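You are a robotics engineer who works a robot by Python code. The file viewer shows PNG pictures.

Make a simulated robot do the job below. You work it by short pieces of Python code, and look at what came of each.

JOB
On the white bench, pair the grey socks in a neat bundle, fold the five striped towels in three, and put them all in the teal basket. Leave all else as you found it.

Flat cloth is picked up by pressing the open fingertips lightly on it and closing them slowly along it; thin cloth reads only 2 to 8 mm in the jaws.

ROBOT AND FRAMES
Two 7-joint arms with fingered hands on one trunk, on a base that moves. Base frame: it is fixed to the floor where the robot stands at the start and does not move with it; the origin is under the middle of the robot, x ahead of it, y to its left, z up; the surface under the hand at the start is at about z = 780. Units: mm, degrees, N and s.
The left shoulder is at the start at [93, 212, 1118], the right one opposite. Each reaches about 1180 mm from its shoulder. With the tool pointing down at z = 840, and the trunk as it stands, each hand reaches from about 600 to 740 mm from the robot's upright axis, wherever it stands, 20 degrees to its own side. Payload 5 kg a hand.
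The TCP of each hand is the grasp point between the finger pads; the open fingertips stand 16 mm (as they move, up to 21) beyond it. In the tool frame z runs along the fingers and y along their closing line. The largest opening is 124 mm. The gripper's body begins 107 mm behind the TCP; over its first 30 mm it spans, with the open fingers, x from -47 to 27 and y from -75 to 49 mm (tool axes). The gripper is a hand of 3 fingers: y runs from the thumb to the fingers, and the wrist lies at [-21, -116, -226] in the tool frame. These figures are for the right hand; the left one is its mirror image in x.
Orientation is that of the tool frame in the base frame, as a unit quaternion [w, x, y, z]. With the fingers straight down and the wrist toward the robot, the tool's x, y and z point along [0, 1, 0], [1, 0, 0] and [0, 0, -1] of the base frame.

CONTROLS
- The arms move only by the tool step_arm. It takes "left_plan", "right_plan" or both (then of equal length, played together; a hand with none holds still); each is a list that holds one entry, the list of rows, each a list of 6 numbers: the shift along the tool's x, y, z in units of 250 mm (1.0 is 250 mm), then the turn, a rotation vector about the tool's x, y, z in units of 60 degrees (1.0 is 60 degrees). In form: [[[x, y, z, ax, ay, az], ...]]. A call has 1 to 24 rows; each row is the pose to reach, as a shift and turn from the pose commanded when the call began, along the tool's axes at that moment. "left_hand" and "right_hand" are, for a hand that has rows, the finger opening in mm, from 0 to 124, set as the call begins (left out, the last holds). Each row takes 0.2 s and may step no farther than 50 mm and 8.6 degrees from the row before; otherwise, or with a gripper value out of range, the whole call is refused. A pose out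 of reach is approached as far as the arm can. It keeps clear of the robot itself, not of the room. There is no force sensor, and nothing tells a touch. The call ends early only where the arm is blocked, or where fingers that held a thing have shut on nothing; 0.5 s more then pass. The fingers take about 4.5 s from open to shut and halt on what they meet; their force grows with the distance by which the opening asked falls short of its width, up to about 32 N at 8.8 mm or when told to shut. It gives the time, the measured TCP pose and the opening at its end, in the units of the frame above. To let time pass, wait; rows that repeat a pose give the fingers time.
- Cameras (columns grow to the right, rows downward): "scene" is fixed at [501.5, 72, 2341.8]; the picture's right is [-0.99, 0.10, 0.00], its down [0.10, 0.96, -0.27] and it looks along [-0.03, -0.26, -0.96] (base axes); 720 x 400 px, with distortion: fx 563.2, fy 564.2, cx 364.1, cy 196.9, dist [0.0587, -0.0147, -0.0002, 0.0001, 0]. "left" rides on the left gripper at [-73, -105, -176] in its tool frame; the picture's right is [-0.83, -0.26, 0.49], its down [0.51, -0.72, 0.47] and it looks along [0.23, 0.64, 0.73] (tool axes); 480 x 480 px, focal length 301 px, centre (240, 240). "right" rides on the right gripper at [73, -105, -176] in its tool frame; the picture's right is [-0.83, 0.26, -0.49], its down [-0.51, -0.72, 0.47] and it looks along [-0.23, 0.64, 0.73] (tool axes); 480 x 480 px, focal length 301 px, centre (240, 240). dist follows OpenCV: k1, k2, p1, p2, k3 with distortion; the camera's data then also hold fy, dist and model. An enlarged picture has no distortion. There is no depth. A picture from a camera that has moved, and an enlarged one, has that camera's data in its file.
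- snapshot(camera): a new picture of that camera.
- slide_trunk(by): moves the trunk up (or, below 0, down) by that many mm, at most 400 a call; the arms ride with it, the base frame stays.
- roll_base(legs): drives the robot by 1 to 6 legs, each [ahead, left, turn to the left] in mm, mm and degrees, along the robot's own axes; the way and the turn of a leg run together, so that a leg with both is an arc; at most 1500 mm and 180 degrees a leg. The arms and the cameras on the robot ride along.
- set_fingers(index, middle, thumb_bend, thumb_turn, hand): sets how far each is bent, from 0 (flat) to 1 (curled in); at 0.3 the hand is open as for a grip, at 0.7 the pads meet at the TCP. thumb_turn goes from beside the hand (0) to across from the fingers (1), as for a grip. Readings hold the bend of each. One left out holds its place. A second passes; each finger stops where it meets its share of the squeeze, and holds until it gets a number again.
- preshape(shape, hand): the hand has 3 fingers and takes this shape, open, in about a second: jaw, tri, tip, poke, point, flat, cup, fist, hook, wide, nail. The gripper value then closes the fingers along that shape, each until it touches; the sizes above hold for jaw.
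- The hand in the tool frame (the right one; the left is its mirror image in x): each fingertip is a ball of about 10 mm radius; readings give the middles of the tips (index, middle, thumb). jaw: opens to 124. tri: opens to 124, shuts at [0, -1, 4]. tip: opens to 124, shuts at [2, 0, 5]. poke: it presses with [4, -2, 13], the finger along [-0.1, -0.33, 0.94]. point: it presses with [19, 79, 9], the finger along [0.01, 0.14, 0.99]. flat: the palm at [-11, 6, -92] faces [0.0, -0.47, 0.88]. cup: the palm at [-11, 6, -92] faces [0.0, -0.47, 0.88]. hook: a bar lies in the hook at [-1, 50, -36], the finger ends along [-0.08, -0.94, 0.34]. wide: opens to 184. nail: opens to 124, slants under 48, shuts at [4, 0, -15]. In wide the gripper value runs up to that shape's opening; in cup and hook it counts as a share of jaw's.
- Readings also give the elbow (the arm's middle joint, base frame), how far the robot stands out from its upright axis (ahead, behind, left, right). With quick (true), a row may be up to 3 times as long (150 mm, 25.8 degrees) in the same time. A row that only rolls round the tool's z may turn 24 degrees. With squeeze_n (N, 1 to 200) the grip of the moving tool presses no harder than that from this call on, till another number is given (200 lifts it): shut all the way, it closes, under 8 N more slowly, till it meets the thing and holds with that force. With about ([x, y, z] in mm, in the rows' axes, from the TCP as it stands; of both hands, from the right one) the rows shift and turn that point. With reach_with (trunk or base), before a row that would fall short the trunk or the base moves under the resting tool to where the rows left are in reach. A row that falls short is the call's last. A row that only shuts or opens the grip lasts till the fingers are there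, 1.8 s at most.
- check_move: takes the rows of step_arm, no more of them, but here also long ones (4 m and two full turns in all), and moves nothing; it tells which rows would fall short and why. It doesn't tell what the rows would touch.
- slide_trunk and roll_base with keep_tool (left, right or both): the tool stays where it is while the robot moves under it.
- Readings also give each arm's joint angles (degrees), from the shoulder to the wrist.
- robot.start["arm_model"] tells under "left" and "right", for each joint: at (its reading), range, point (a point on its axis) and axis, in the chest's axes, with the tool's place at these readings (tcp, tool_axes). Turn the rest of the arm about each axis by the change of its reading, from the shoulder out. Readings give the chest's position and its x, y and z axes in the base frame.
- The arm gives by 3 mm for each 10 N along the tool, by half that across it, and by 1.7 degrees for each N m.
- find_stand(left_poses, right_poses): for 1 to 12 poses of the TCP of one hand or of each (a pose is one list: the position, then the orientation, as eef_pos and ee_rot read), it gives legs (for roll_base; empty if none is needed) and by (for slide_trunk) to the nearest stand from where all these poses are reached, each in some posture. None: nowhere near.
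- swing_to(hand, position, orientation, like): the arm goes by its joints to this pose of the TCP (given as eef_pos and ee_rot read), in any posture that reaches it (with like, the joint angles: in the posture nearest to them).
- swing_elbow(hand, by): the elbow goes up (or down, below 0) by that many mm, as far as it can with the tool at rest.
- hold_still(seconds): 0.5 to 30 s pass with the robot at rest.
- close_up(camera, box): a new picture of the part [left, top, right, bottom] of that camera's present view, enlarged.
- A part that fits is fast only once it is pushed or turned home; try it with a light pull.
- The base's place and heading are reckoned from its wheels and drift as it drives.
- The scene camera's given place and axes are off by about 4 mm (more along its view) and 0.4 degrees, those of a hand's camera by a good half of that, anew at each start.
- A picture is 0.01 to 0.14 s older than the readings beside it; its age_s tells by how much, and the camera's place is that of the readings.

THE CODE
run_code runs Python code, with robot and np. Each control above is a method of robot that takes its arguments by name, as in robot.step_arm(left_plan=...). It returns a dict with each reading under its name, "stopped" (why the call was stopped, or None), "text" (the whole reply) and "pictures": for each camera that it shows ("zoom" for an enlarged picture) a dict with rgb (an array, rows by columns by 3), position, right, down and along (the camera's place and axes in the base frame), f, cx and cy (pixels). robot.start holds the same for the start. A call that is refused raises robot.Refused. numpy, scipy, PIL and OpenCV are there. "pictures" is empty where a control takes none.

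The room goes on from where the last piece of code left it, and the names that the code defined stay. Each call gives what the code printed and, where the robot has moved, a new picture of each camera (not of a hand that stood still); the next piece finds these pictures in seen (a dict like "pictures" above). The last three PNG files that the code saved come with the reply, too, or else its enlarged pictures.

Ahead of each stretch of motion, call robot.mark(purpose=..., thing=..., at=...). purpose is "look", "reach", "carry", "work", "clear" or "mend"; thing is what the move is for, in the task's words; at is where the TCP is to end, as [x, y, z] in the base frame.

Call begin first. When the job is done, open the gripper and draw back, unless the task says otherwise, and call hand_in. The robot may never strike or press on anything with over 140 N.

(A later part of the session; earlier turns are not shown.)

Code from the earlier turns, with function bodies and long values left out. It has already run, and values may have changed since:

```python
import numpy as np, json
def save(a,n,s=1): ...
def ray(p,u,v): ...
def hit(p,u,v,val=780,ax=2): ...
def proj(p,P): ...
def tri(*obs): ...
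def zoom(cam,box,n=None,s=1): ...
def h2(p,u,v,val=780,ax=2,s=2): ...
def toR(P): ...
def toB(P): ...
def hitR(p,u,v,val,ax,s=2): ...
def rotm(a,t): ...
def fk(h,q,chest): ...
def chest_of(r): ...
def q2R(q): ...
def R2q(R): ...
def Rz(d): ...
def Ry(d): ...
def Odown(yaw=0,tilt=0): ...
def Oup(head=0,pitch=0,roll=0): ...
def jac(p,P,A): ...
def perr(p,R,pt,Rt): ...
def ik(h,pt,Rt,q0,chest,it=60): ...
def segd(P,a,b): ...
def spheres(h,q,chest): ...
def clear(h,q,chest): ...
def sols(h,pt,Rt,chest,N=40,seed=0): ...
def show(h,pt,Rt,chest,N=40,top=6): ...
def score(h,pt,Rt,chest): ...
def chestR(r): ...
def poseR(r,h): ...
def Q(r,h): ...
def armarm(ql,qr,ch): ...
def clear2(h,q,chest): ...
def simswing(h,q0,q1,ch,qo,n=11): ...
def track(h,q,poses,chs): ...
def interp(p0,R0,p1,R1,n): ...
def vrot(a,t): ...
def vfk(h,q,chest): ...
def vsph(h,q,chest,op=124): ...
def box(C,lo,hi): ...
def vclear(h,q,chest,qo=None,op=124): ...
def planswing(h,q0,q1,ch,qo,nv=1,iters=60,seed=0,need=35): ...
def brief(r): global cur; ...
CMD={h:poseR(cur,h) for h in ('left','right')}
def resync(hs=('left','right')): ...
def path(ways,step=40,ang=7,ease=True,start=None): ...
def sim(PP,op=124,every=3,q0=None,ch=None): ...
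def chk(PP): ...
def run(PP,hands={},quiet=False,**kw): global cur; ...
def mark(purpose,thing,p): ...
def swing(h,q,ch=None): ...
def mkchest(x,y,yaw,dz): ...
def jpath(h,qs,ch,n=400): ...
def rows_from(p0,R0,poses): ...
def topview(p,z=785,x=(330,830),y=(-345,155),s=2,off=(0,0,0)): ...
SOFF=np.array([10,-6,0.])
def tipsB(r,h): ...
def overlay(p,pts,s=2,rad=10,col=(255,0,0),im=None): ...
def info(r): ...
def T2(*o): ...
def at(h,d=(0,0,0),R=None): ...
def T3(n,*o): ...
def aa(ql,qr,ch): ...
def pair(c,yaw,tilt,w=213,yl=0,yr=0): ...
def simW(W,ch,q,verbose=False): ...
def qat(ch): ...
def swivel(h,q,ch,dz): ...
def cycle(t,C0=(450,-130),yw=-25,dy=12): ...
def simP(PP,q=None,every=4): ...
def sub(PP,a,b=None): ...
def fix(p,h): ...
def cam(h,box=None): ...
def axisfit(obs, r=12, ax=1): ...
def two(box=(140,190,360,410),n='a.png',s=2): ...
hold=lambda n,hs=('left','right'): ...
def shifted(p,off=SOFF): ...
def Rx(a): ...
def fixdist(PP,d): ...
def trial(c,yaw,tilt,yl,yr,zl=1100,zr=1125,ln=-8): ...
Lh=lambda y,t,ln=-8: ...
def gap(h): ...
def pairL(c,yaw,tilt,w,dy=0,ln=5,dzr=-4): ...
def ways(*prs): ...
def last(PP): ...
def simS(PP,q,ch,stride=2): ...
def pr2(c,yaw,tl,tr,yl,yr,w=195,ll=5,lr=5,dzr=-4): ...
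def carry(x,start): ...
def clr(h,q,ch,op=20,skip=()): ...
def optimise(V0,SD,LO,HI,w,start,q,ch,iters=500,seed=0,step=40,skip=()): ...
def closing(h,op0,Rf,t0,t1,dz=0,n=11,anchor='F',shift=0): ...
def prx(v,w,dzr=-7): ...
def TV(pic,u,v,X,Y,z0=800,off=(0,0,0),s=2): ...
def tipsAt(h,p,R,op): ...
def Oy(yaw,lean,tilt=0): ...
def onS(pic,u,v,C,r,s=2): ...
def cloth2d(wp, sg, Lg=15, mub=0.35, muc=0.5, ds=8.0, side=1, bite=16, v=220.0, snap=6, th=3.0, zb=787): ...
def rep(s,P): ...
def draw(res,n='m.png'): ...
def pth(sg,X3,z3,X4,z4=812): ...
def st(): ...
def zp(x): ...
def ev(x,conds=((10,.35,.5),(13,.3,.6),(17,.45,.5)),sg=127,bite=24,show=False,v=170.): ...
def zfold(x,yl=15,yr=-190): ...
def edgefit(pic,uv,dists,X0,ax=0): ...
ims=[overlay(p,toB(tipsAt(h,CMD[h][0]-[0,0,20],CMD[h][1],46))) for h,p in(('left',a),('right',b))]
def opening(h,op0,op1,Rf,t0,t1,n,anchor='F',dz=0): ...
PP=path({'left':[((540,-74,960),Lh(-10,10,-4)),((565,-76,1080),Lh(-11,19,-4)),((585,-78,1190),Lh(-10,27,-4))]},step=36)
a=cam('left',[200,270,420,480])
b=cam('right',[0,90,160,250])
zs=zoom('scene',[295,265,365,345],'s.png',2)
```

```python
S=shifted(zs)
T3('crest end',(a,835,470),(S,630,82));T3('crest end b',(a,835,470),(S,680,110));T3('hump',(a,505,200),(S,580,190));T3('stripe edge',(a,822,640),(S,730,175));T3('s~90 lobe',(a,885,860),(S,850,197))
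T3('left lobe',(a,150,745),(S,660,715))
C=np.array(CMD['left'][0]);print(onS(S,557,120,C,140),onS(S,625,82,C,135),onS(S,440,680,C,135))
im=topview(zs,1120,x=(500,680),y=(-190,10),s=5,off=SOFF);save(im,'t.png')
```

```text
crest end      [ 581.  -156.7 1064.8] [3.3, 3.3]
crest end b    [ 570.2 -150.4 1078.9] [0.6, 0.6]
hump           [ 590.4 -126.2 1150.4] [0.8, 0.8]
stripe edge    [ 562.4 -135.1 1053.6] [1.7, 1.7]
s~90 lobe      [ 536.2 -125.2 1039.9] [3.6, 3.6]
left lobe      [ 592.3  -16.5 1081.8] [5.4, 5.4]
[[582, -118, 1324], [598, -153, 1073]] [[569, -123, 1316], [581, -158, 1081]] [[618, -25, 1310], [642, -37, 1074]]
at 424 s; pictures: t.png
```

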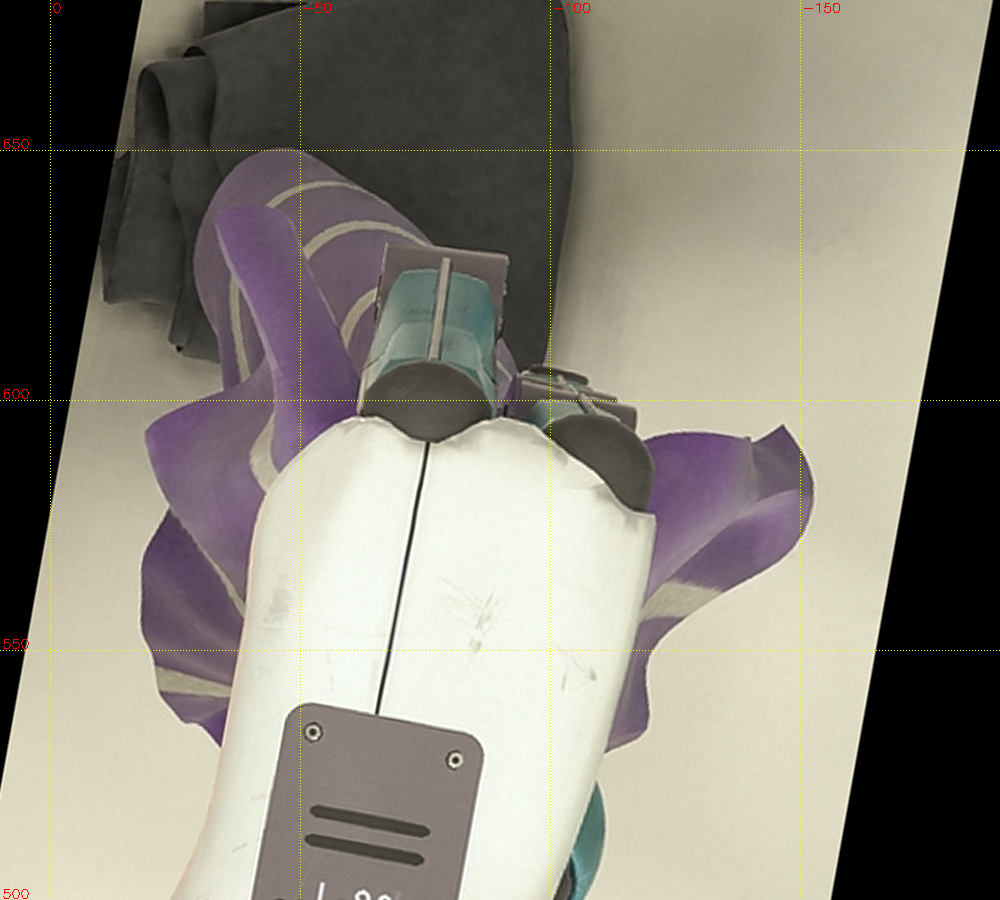

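```python
for yw,ln,tl in[(-16,56,0),(-20,52,-5),(-10,56,0)]:
    Rg=Oy(yw,ln,tl);Pg=np.array([579,-123,1080.]);pre=Pg-Rg[:,2]*55
    W={'right':[((562,-240,930),Oy(-16,20,0)),((560,-225,1050),Oy(yw,ln-12,tl)),(pre,Rg),(Pg,Rg)]}
    PP=path(W,step=30,ang=7);print(np.round(pre));simP(PP)
```

```text
[ 566. -167. 1111.]
sim n 14 e 0 clear (-20, 'wallY', 'elbow', 'r', 6) lim (38, 'r', 2, 13) arms (70, 'cam', 'cam', 13) |q6|min 52
    [ 59  55 -50 129  15 -86  73] [ 47  15 -43  98  47 -52  60] Relb [  31. -436. 1025.]
[ 569. -165. 1114.]
sim n 14 e 0 clear (-18, 'wallY', 'elbow', 'r', 6) lim (37, 'r', 2, 13) arms (64, 'cam', 'cam', 12) |q6|min 58
    [ 59  55 -50 129  15 -86  73] [ 49  14 -44  98  46 -58  62] Relb [  45. -437. 1037.]
[ 571. -168. 1111.]
sim n 14 e 0 clear (-25, 'wallY', 'elbow', 'r', 6) lim (39, 'r', 2, 12) arms (84, 'cam', 'cam', 13) |q6|min 52
    [ 59  55 -50 129  15 -86  73] [ 49  16 -44  95  57 -52  52] Relb [  40. -445. 1039.]
at 424 s; pictures: none, as the robot has not moved
```

```python
Rg=Oy(-17,55,-3);Pg=np.array([579,-123,1080.]);pre=Pg-Rg[:,2]*55
W={'right':[((570,-200,905),Oy(-19,30,0)),((570,-185,1010),Oy(-22,50,0)),(pre,Rg)]}
PP=path(W,step=34,ang=7.5);q=simP(PP)
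mark('mend','purple striped towel',Pg)
run(PP,hands={'right':58});st()
a=cam('left');b=cam('right')
ims=[overlay(a,toB(tipsAt('right',Pg+[3,-10,7],Rg,58))),overlay(b,toB(tipsAt('right',Pg,Rg,58)))];save(np.hstack(ims),'a.png')
zs=zoom('scene',[290,245,370,345],'s.png',2)
```

```text
sim n 12 e 0 clear (2, 'wallY', 'elbow', 'r', 11) lim (41, 'r', 2, 0) arms (95, 'cam', 'cam', 11) |q6|min 51
    [ 59  55 -50 129  15 -86  73] [ 50  20 -42  99  55 -55  59] Relb [  30. -476. 1054.]
!! time_s: 426.5
left_eef_pos: [588.2, -27.5, 1190.0]
left_ee_rot: [0.202, 0.713, 0.658, 0.136]
left_opening: 0.0
left_shape: jaw
left_bend: [0.7, 0.72, 0.7, 1.0]
left_fingertips: [[-7.5, 3.5, 5.2], [15.0, 0.4, 5.3], [0.7, -12.6, 4.9]]
left_joint angles: [59.1, 55.2, -50.5, 128.9, 14.8, -86.0, 72.9]
left_elbow: [308.9, 437.0, 1207.9]
right_eef_pos: [578.2, -120.0, 1085.0]
right_ee_rot: [-0.29, 0.699, 0.558, 0.341]
right_opening: 56.5
right_shape: jaw
right_bend: [0.51, 0.51, 0.54, 1.0]
right_fingertips: [[7.3, 38.2, 4.6], [-14.7, 38.4, 5.4], [0.7, -39.8, 2.2]]
right_joint angles: [48.6, 19.6, -43.1, 99.3, 50.6, -54.2, 60.3]
right_elbow: [57.1, -468.9, 1045.1]
right joints allow a turn about the tool's z of: [130.0, -200.0]
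trunk travel left (down, up): [-558.0, 5.0]
robot x, y, heading: [-129.4, -28.3, -20.1]
stands out: [790.0, 260.0, 680.0, 440.0]
chest position: [-143.6, -19.7, 1378.1]
chest axes: [[0.9306, -0.3405, -0.1341], [0.3432, 0.9393, -0.0031], [0.127, -0.0431, 0.991]]
stopped in row 12 (right hand): the arm was blocked; the commanded pose is now the measured one
t 426.5 stopped: stopped in row 12 (right hand): the arm was blocked; the commanded pose is now the measured one | base [-129.4, -28.3, -20.1] trunk [-558.0, 5.0]
  left pR [ 584.2  -73.6 1190. ] z [0.45, -0.14, -0.88] y [0.88, -0.12, 0.47] open 0.0 q [ 59  55 -50 129  15 -86  73] elb [ 342.  411. 1208.]
  right pR [ 567. -165. 1085.] z [0.21, 0.77, -0.6] y [0.96, -0.29, -0.02] open 56.5 q [ 49  20 -43  99  51 -54  60] elb [  20. -472. 1045.]
Traceback (most recent call last):
  File "code213", line 5, in <module>
    run(PP,hands={'right':58});st()
    ~~~^^^^^^^^^^^^^^^^^^^^^^^
  File "code20", line 46, in run
    print('!!',r['text']);resync(list(PP));brief(r);raise RuntimeError('stopped')
                                                    ^^^^^^^^^^^^^^^^^^^^^^^^^^^^^
RuntimeError: stopped
at 427 s; pictures: scene, right, left
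```

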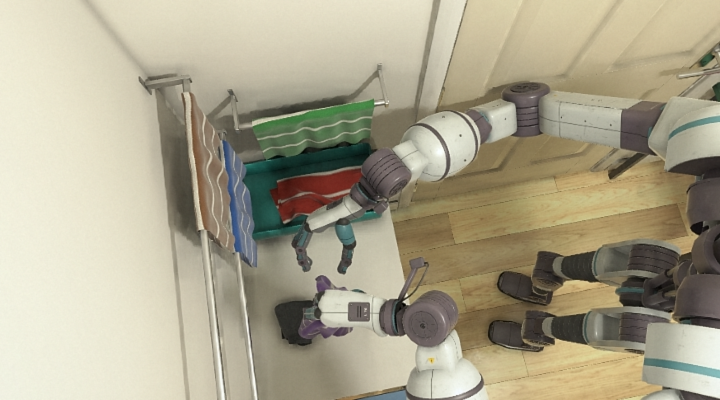

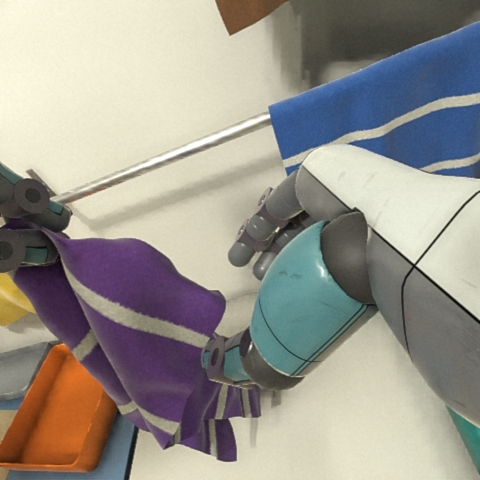

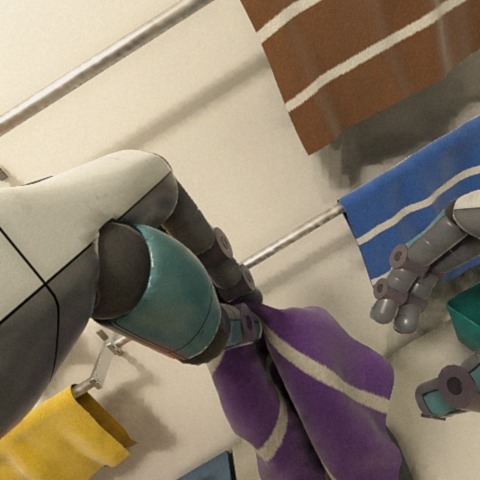

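```python
mark('mend','right elbow off the wall',CMD['right'][0])
r=robot.swing_elbow(hand='right',by=-45);cur=r;brief(r);print(r['chest position']);resync(['right'])
def minclr(PP,q=None):
    ch=chestR(cur);q=dict(q) if q else {h:Q(cur,h) for h in CMD};w=(999,);wa=999;we=0
    for i in range(len(next(iter(PP.values())))):
        for h in PP:
            q[h],e=ik(h,*PP[h][i],q[h],ch,30);we=max(we,e);w=min(w,clr(h,q[h],ch,skip=SKIP)+(h[0],i))
        wa=min(wa,aa(q['left'],q['right'],ch)[0])
    return w,wa,we
SKIP=()
def go(PP,hands={},need=14,arms=8,**kw):
    w,wa,we=minclr(PP);print('clear',w,'arms',wa,'e',round(we))
    if w[0]<need or wa<arms or we>3: raise RuntimeError('too tight, not moved')
    return run(PP,hands,**kw)
st()
a=cam('left');b=cam('right');save(np.hstack([a['rgb'],b['rgb']]),'a.png',2)
zs=zoom('scene',[290,245,370,345],'s.png',2)
```

```text
t 427.7 stopped: None | base [-129.3, -28.5, -20.1] trunk [-558.0, 5.0]
  left pR [ 586.   -79.7 1190.2] z [0.45, -0.14, -0.88] y [0.88, -0.12, 0.47] open 0.0 q [ 59  55 -50 129  15 -86  73] elb [ 343.  411. 1208.]
  right pR [ 568.5 -170.8 1083.3] z [0.21, 0.78, -0.59] y [0.96, -0.28, -0.03] open 56.5 q [ 42  11 -31  99  46 -63  51] elb [  21. -403. 1000.]
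[-140.7, -26.4, 1377.7]
left [ 585.  -78. 1190.] [ 1.  -1.7  0.2] [[-7.5, 3.5, 5.2], [15.0, 0.4, 5.3], [0.7, -12.6, 4.9]] [ 0.  -0.1 -0. ] [18.1 19.3]
right [ 568.5 -170.8 1083.3] [0. 0. 0.] [[7.3, 38.2, 4.6], [-14.7, 38.4, 5.4], [0.7, -39.8, 2.2]] [0. 0. 0.] [78.3 79.8]
at 429 s; pictures: scene, right, left, a.png, s.png
```

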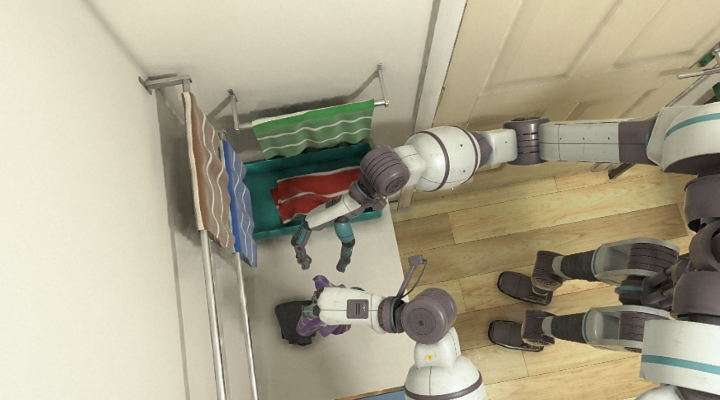

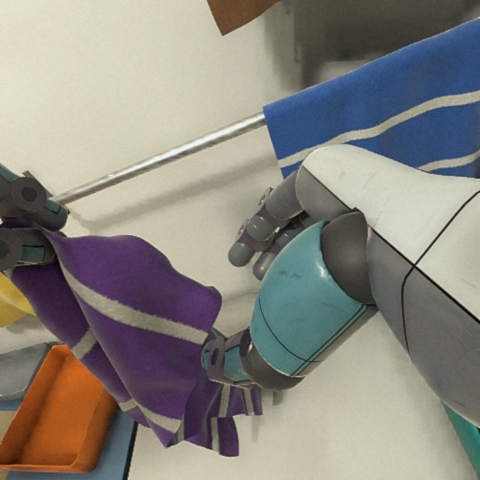

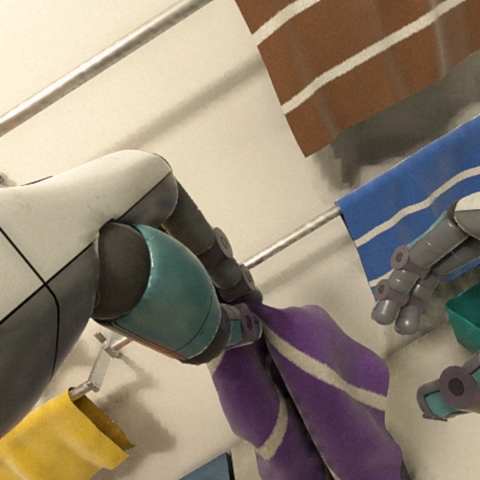

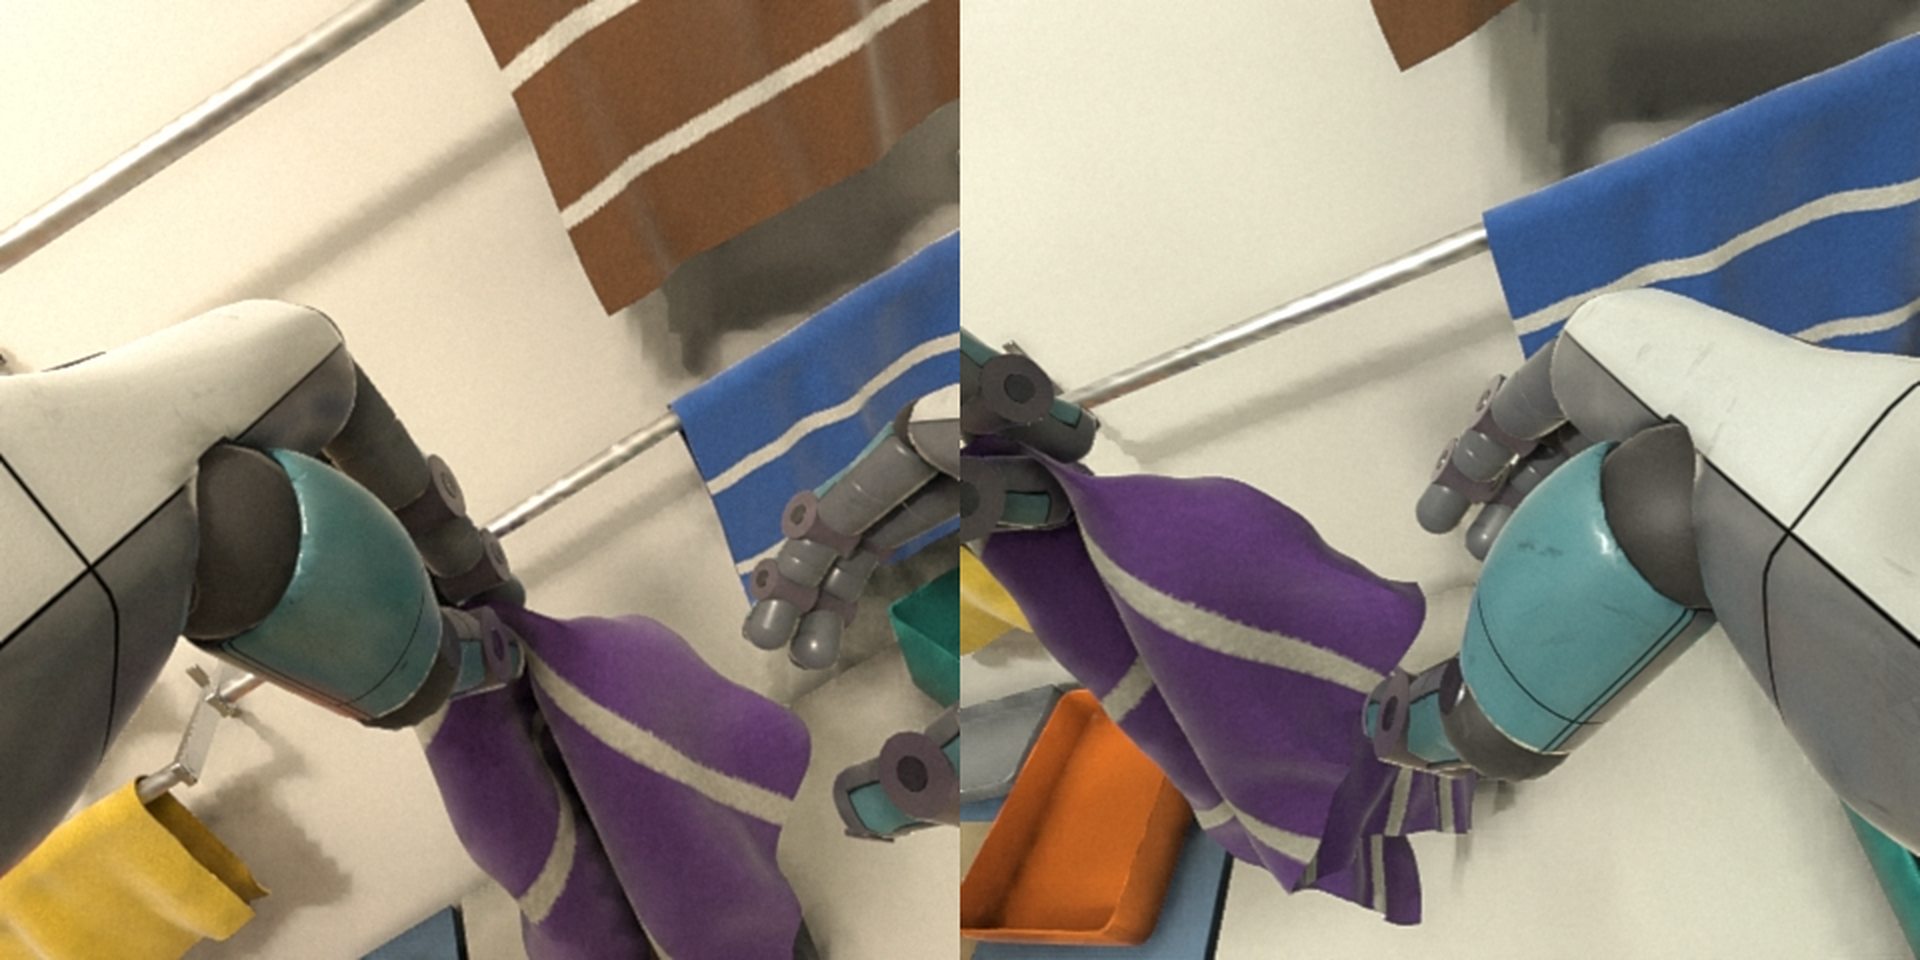

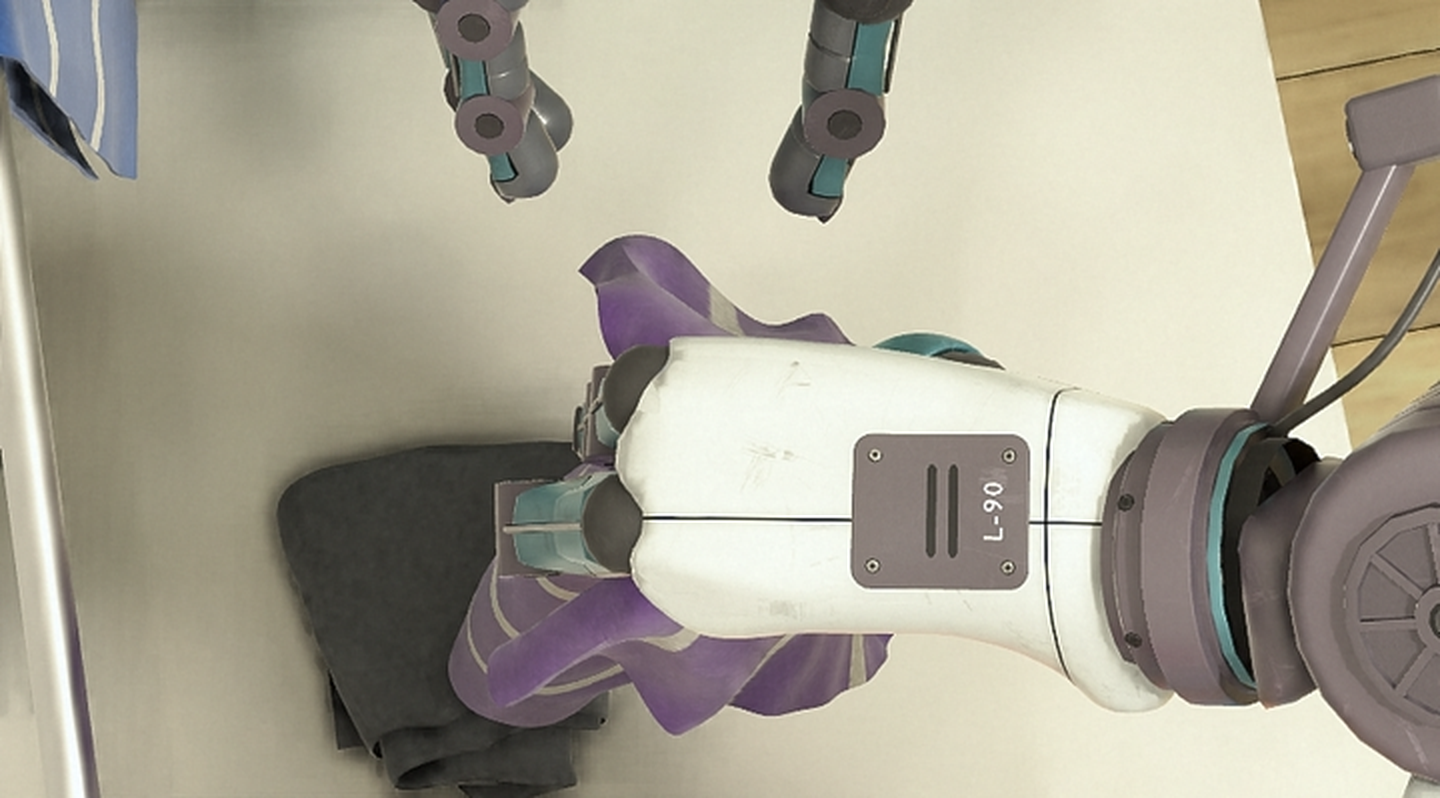

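```python
SR=shifted(zs,SOFF+np.array([-3,10,-7]))
T3('tip',(b,1418-960,583),(SR,580,270));T3('crest',(b,1424-960,615),(SR,635,237));T3('stripe',(b,1388-960,685),(SR,712,292));T3('hump',(b,1230-960,478),(SR,598,320))
print(np.round([CMD['right'][0]+CMD['right'][1]@np.array(t) for t in cur['right_fingertips']]))
T3('idx',(b,1437-960,510),(SR,530,172));T3('th',(b,1385-960,715),(SR,800,185))
```

```text
tip            [ 601.6 -145.  1049.9] [3.6, 3.6]
crest          [ 583.8 -150.  1051.8] [2.1, 2.1]
stripe         [ 563.9 -130.6 1040.9] [0.1, 0.1]
hump           [ 591.9 -117.2 1142.5] [2.2, 2.2]
[[ 608. -174. 1085.]
 [ 604. -186. 1067.]
 [ 531. -157. 1084.]]
idx            [ 607.9 -169.  1084.2] [2.7, 2.7]
th             [ 532.6 -150.1 1078.2] [1.0, 1.0]
at 429 s; pictures: none, as the robot has not moved
```

```python
Rg=Oy(-14,60,-3);Pg=np.array([583,-129,1075.])
PP=path({'right':[((578,-160,1086),Oy(-15,56,-3)),(Pg,Rg)]},step=14);mark('mend','purple striped towel',Pg);go(PP,quiet=True)
a=cam('left',[240,260,460,480]);b=cam('right',[140,200,340,400])
run(hold(12,('right',)),hands={'right':0},squeeze_n=8,quiet=True);st()
a2=cam('left',[240,260,460,480]);b2=cam('right',[140,200,340,400]);save(np.vstack([np.hstack([a['rgb'],b['rgb']]),np.hstack([a2['rgb'],b2['rgb']])]),'a.png',1.5)
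```

```text
clear (54, 'green', 'fore110', 'r', 1) arms 99 e 0
left [ 585.  -78. 1190.] [ 0.7 -0.3  0.5] [[-7.5, 3.5, 5.2], [15.0, 0.4, 5.3], [0.7, -12.6, 4.9]] [-0.  -0.  -0.1] [18.1 19.3]
right [ 583. -129. 1075.] [ 0.   0.7 -0.1] [[9.4, 2.9, 4.7], [-16.1, 2.4, 4.9], [-0.7, -12.0, 5.2]] [-0.3  0.1 -0.2] [18.  21.1]
at 436 s; pictures: scene, right, a.png
```

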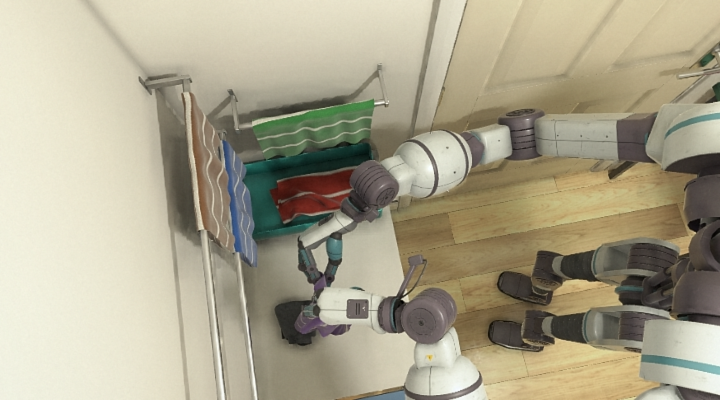

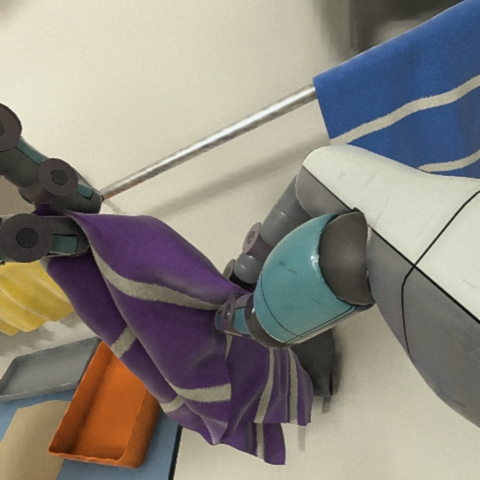

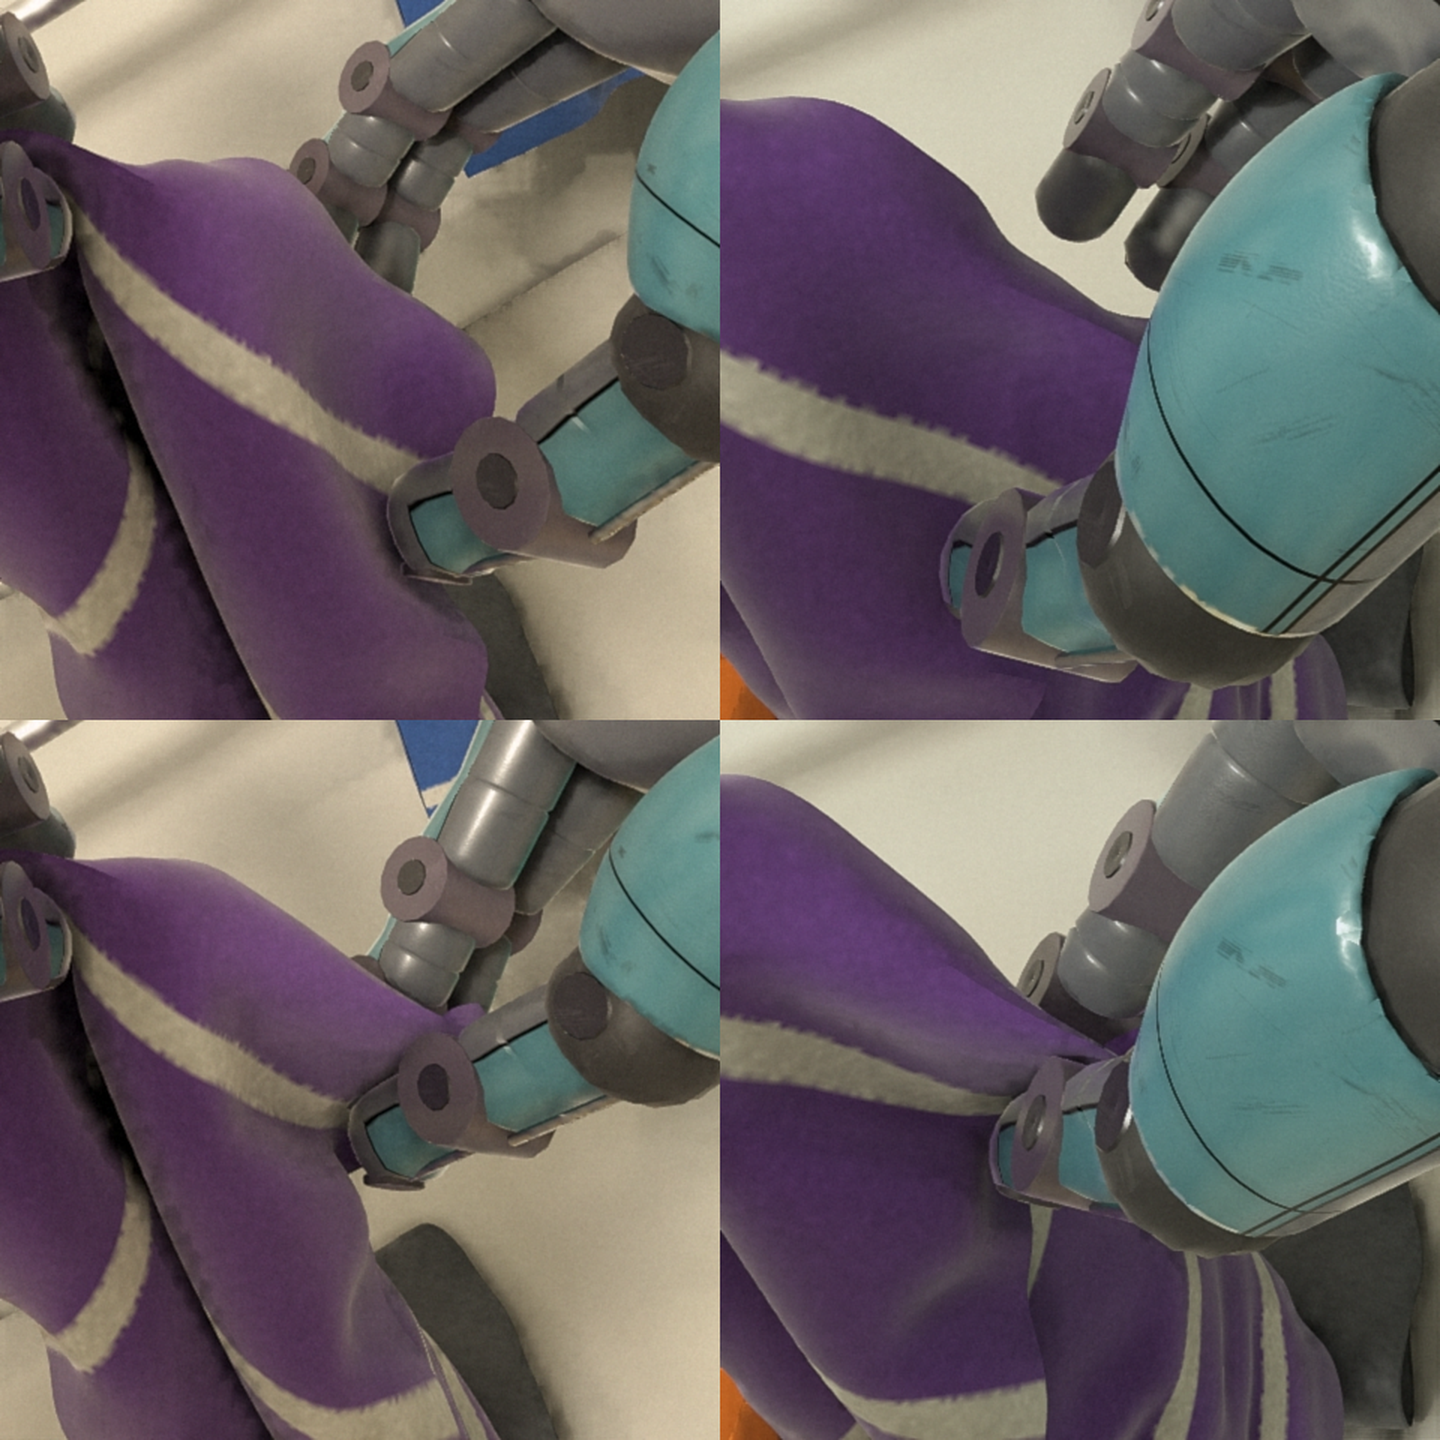

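```python
W={'left':[((588,-38,1165),Oy(-10,-18,20)),((590,-20,1120),Oy(-8,-36,12)),((592,-42,1075),Oy(-7,-50,8)),((592,-76,1052),Oy(-6,-60,4))],
   'right':[((585,-130,1092),Oy(-16,48,2)),((587,-130,1118),Oy(-18,36,6)),((587,-128,1138),Oy(-20,22,12)),((587,-125,1150),Oy(-20,10,16))]}
PP=path(W,step=24,ang=6);print([round(np.linalg.norm(l[0]-r[0]-[3,-10,7])) for l,r in zip(PP['left'],PP['right'])]);q=simP(PP);print(minclr(PP));chk(PP)
```

```text
[124, 123, 123, 121, 119, 119, 120, 119, 118, 119, 120, 120, 120]
sim n 13 e 0 clear (48, 'frame', 'elbow', 'r', 9) lim (15, 'l', 4, 0) arms (84, 'cam', 'cam', 12) |q6|min 22
    [ 31  65 -39 113  36 -22  99] [ 64   7 -57 103  11 -91  64] Relb [ 146. -408. 1121.]
((48, 'frame', 'elbow', 'r', 9), 84, np.float64(0.17653011407988772))
every row is in reach
left fingertips at the last pose, as now bent (base frame): [[601.0, -38.0, 1057.0], [598.0, -26.0, 1037.0], [584.0, -34.0, 1049.0]]
right fingertips at the last pose, as now bent (base frame): [[601.0, -69.0, 1148.0], [593.0, -92.0, 1143.0], [585.0, -74.0, 1142.0]]
at 436 s; pictures: scene
```

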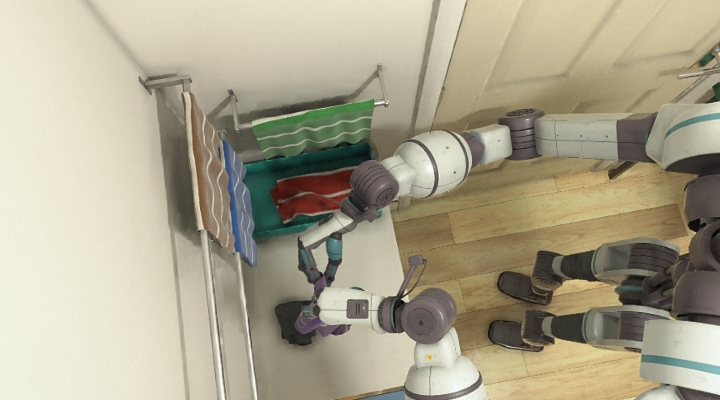

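```python
W={'left':[((588,-38,1165),Oy(-6,-18,20)),((590,-20,1120),Oy(0,-36,12)),((592,-42,1075),Oy(5,-50,8)),((592,-76,1052),Oy(8,-58,4))],
   'right':[((585,-130,1092),Oy(-16,48,2)),((587,-130,1118),Oy(-18,36,6)),((587,-128,1138),Oy(-20,22,12)),((587,-125,1150),Oy(-20,10,16))]}
PP=path(W,step=24,ang=6);q=simP(PP)
simP(path({'left':[((592,-55,945),Oy(8,-60,4))]},start=last(PP)),q)
go(PP,hands={'left':0,'right':0},squeeze_n=13,quiet=True);st()
a=cam('left');b=cam('right');save(np.hstack([a['rgb'],b['rgb']]),'a.png',2)
zs=zoom('scene',[280,250,380,370],'s.png',2)
```

```text
sim n 13 e 0 clear (48, 'frame', 'elbow', 'r', 9) lim (15, 'l', 4, 0) arms (62, 'cam', 'cam', 12) |q6|min 40
    [ 26  60 -34 119  13 -40 119] [ 64   7 -57 103  11 -91  64] Relb [ 146. -408. 1121.]
sim n 5 e 0 clear (117, 'railL', 'h3', 'l', 0) lim (25, 'l', 4, 0) arms (74, 'cam', 'cam', 0) |q6|min 28
    [ 16  55 -31 111   2 -28 123] [ 64   7 -57 103  11 -91  64] Relb [ 146. -408. 1121.]
clear (48, 'frame', 'elbow', 'r', 9) arms 62 e 0
left [ 592.  -76. 1052.] [ 0.5 -0.6  0.4] [[-8.2, 2.5, 5.4], [15.0, 0.4, 5.3], [1.5, -14.2, 5.9]] [ 0.1 -0.1  0.1] [19.3 19.9]
right [ 587. -125. 1150.] [-0.6  0.9 -1. ] [[8.8, 4.5, 5.7], [-16.1, 2.4, 4.9], [0.1, -10.3, 3.7]] [-0.1  0.   0.2] [17.3 20.6]
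at 440 s; pictures: scene, right, left, a.png, s.png
```

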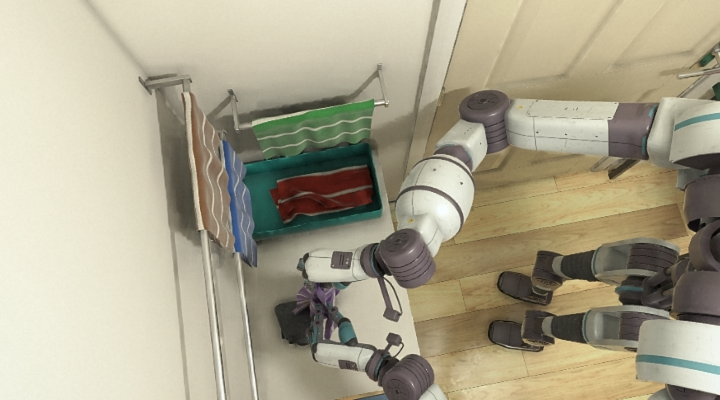

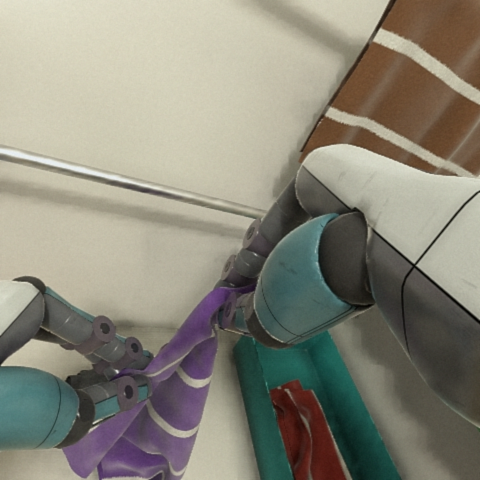

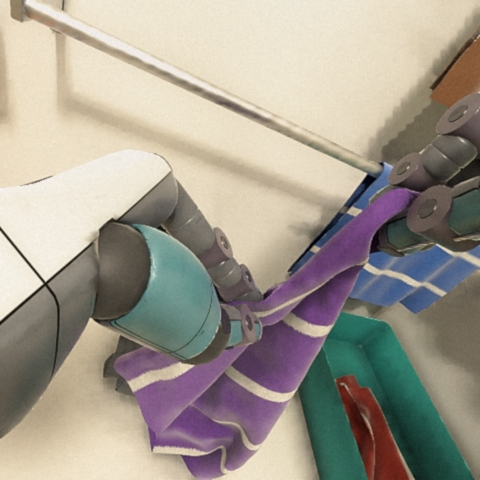

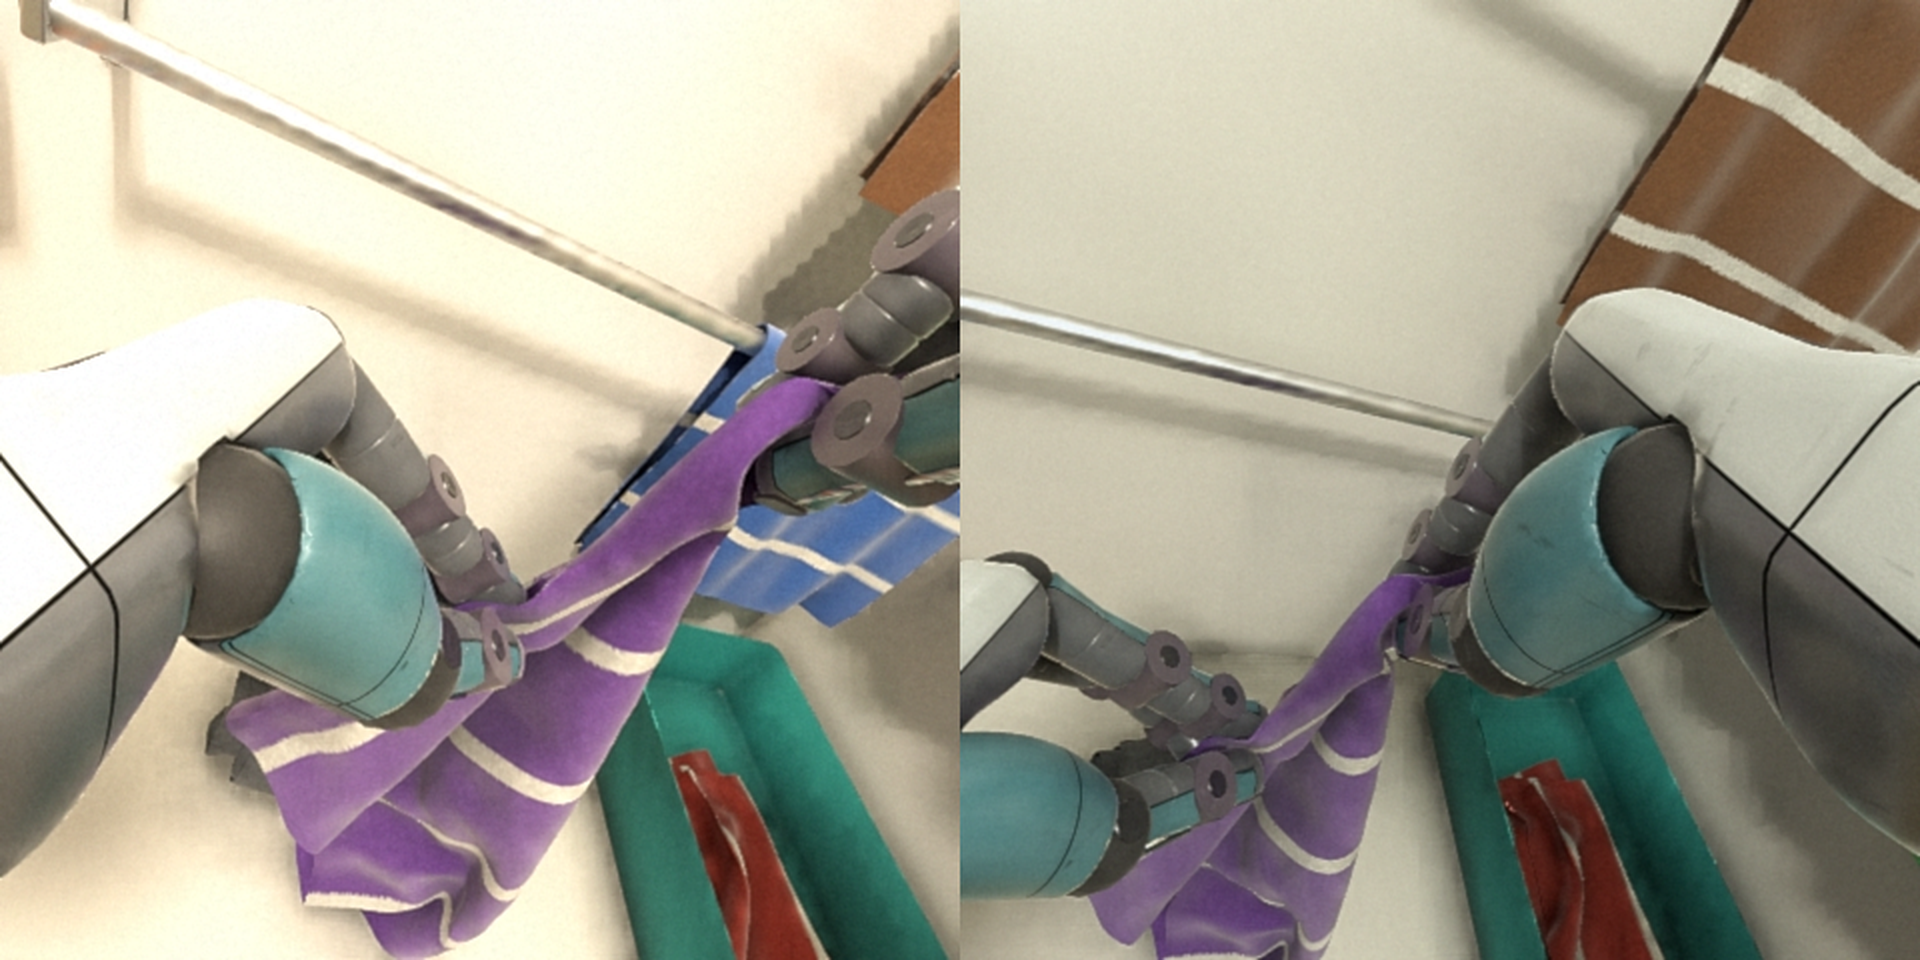

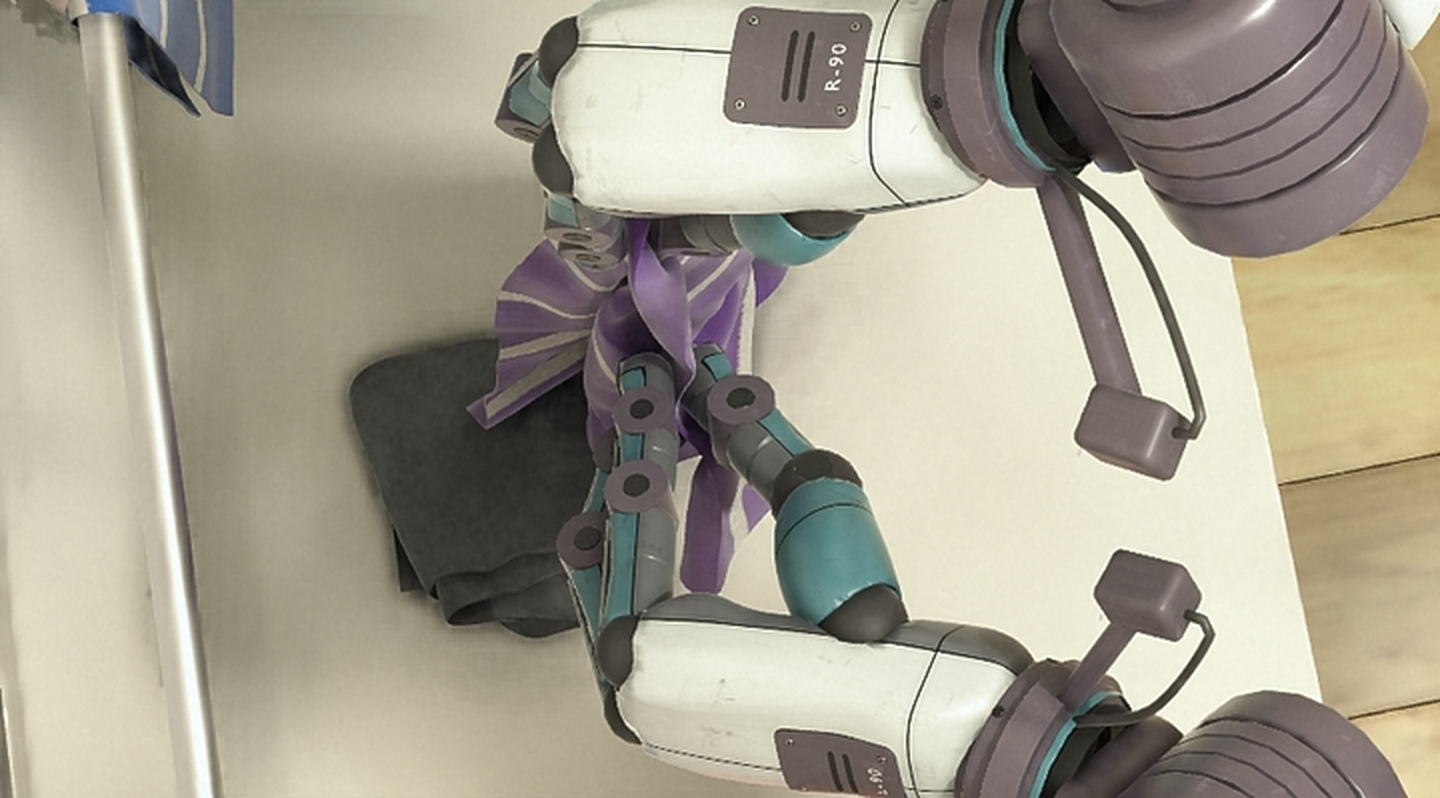

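```python
PP=path({'left':[((592,-68,1048),Oy(8,-58,4)),((592,-45,1010),Oy(7,-60,3)),((592,-35,965),Oy(6,-62,2))]},step=14);PP={'left':[CMD['left']]*3+PP['left']}
go(PP,hands={'left':52},quiet=True);st()
a=cam('left');b=cam('right');save(np.hstack([a['rgb'],b['rgb']]),'a.png',2)
zs=zoom('scene',[290,270,370,350],'s.png',2)
```

```text
clear (115, 'railL', 'h3', 'l', 0) arms 61 e 0
left [592. -35. 965.] [ 1.5 -0.5  0.3] [[-7.9, 36.1, 5.3], [15.8, 35.4, 5.5], [0.4, -37.0, 3.9]] [ 0.1 -0.4  0.1] [73.6 74. ]
right [ 587. -125. 1150.] [-0.5  1.   0.3] [[8.8, 4.5, 5.7], [-16.1, 2.4, 4.9], [0.1, -10.3, 3.7]] [-0.1  0.1  0.2] [17.3 20.6]
at 445 s; pictures: scene, left, a.png, s.png
```

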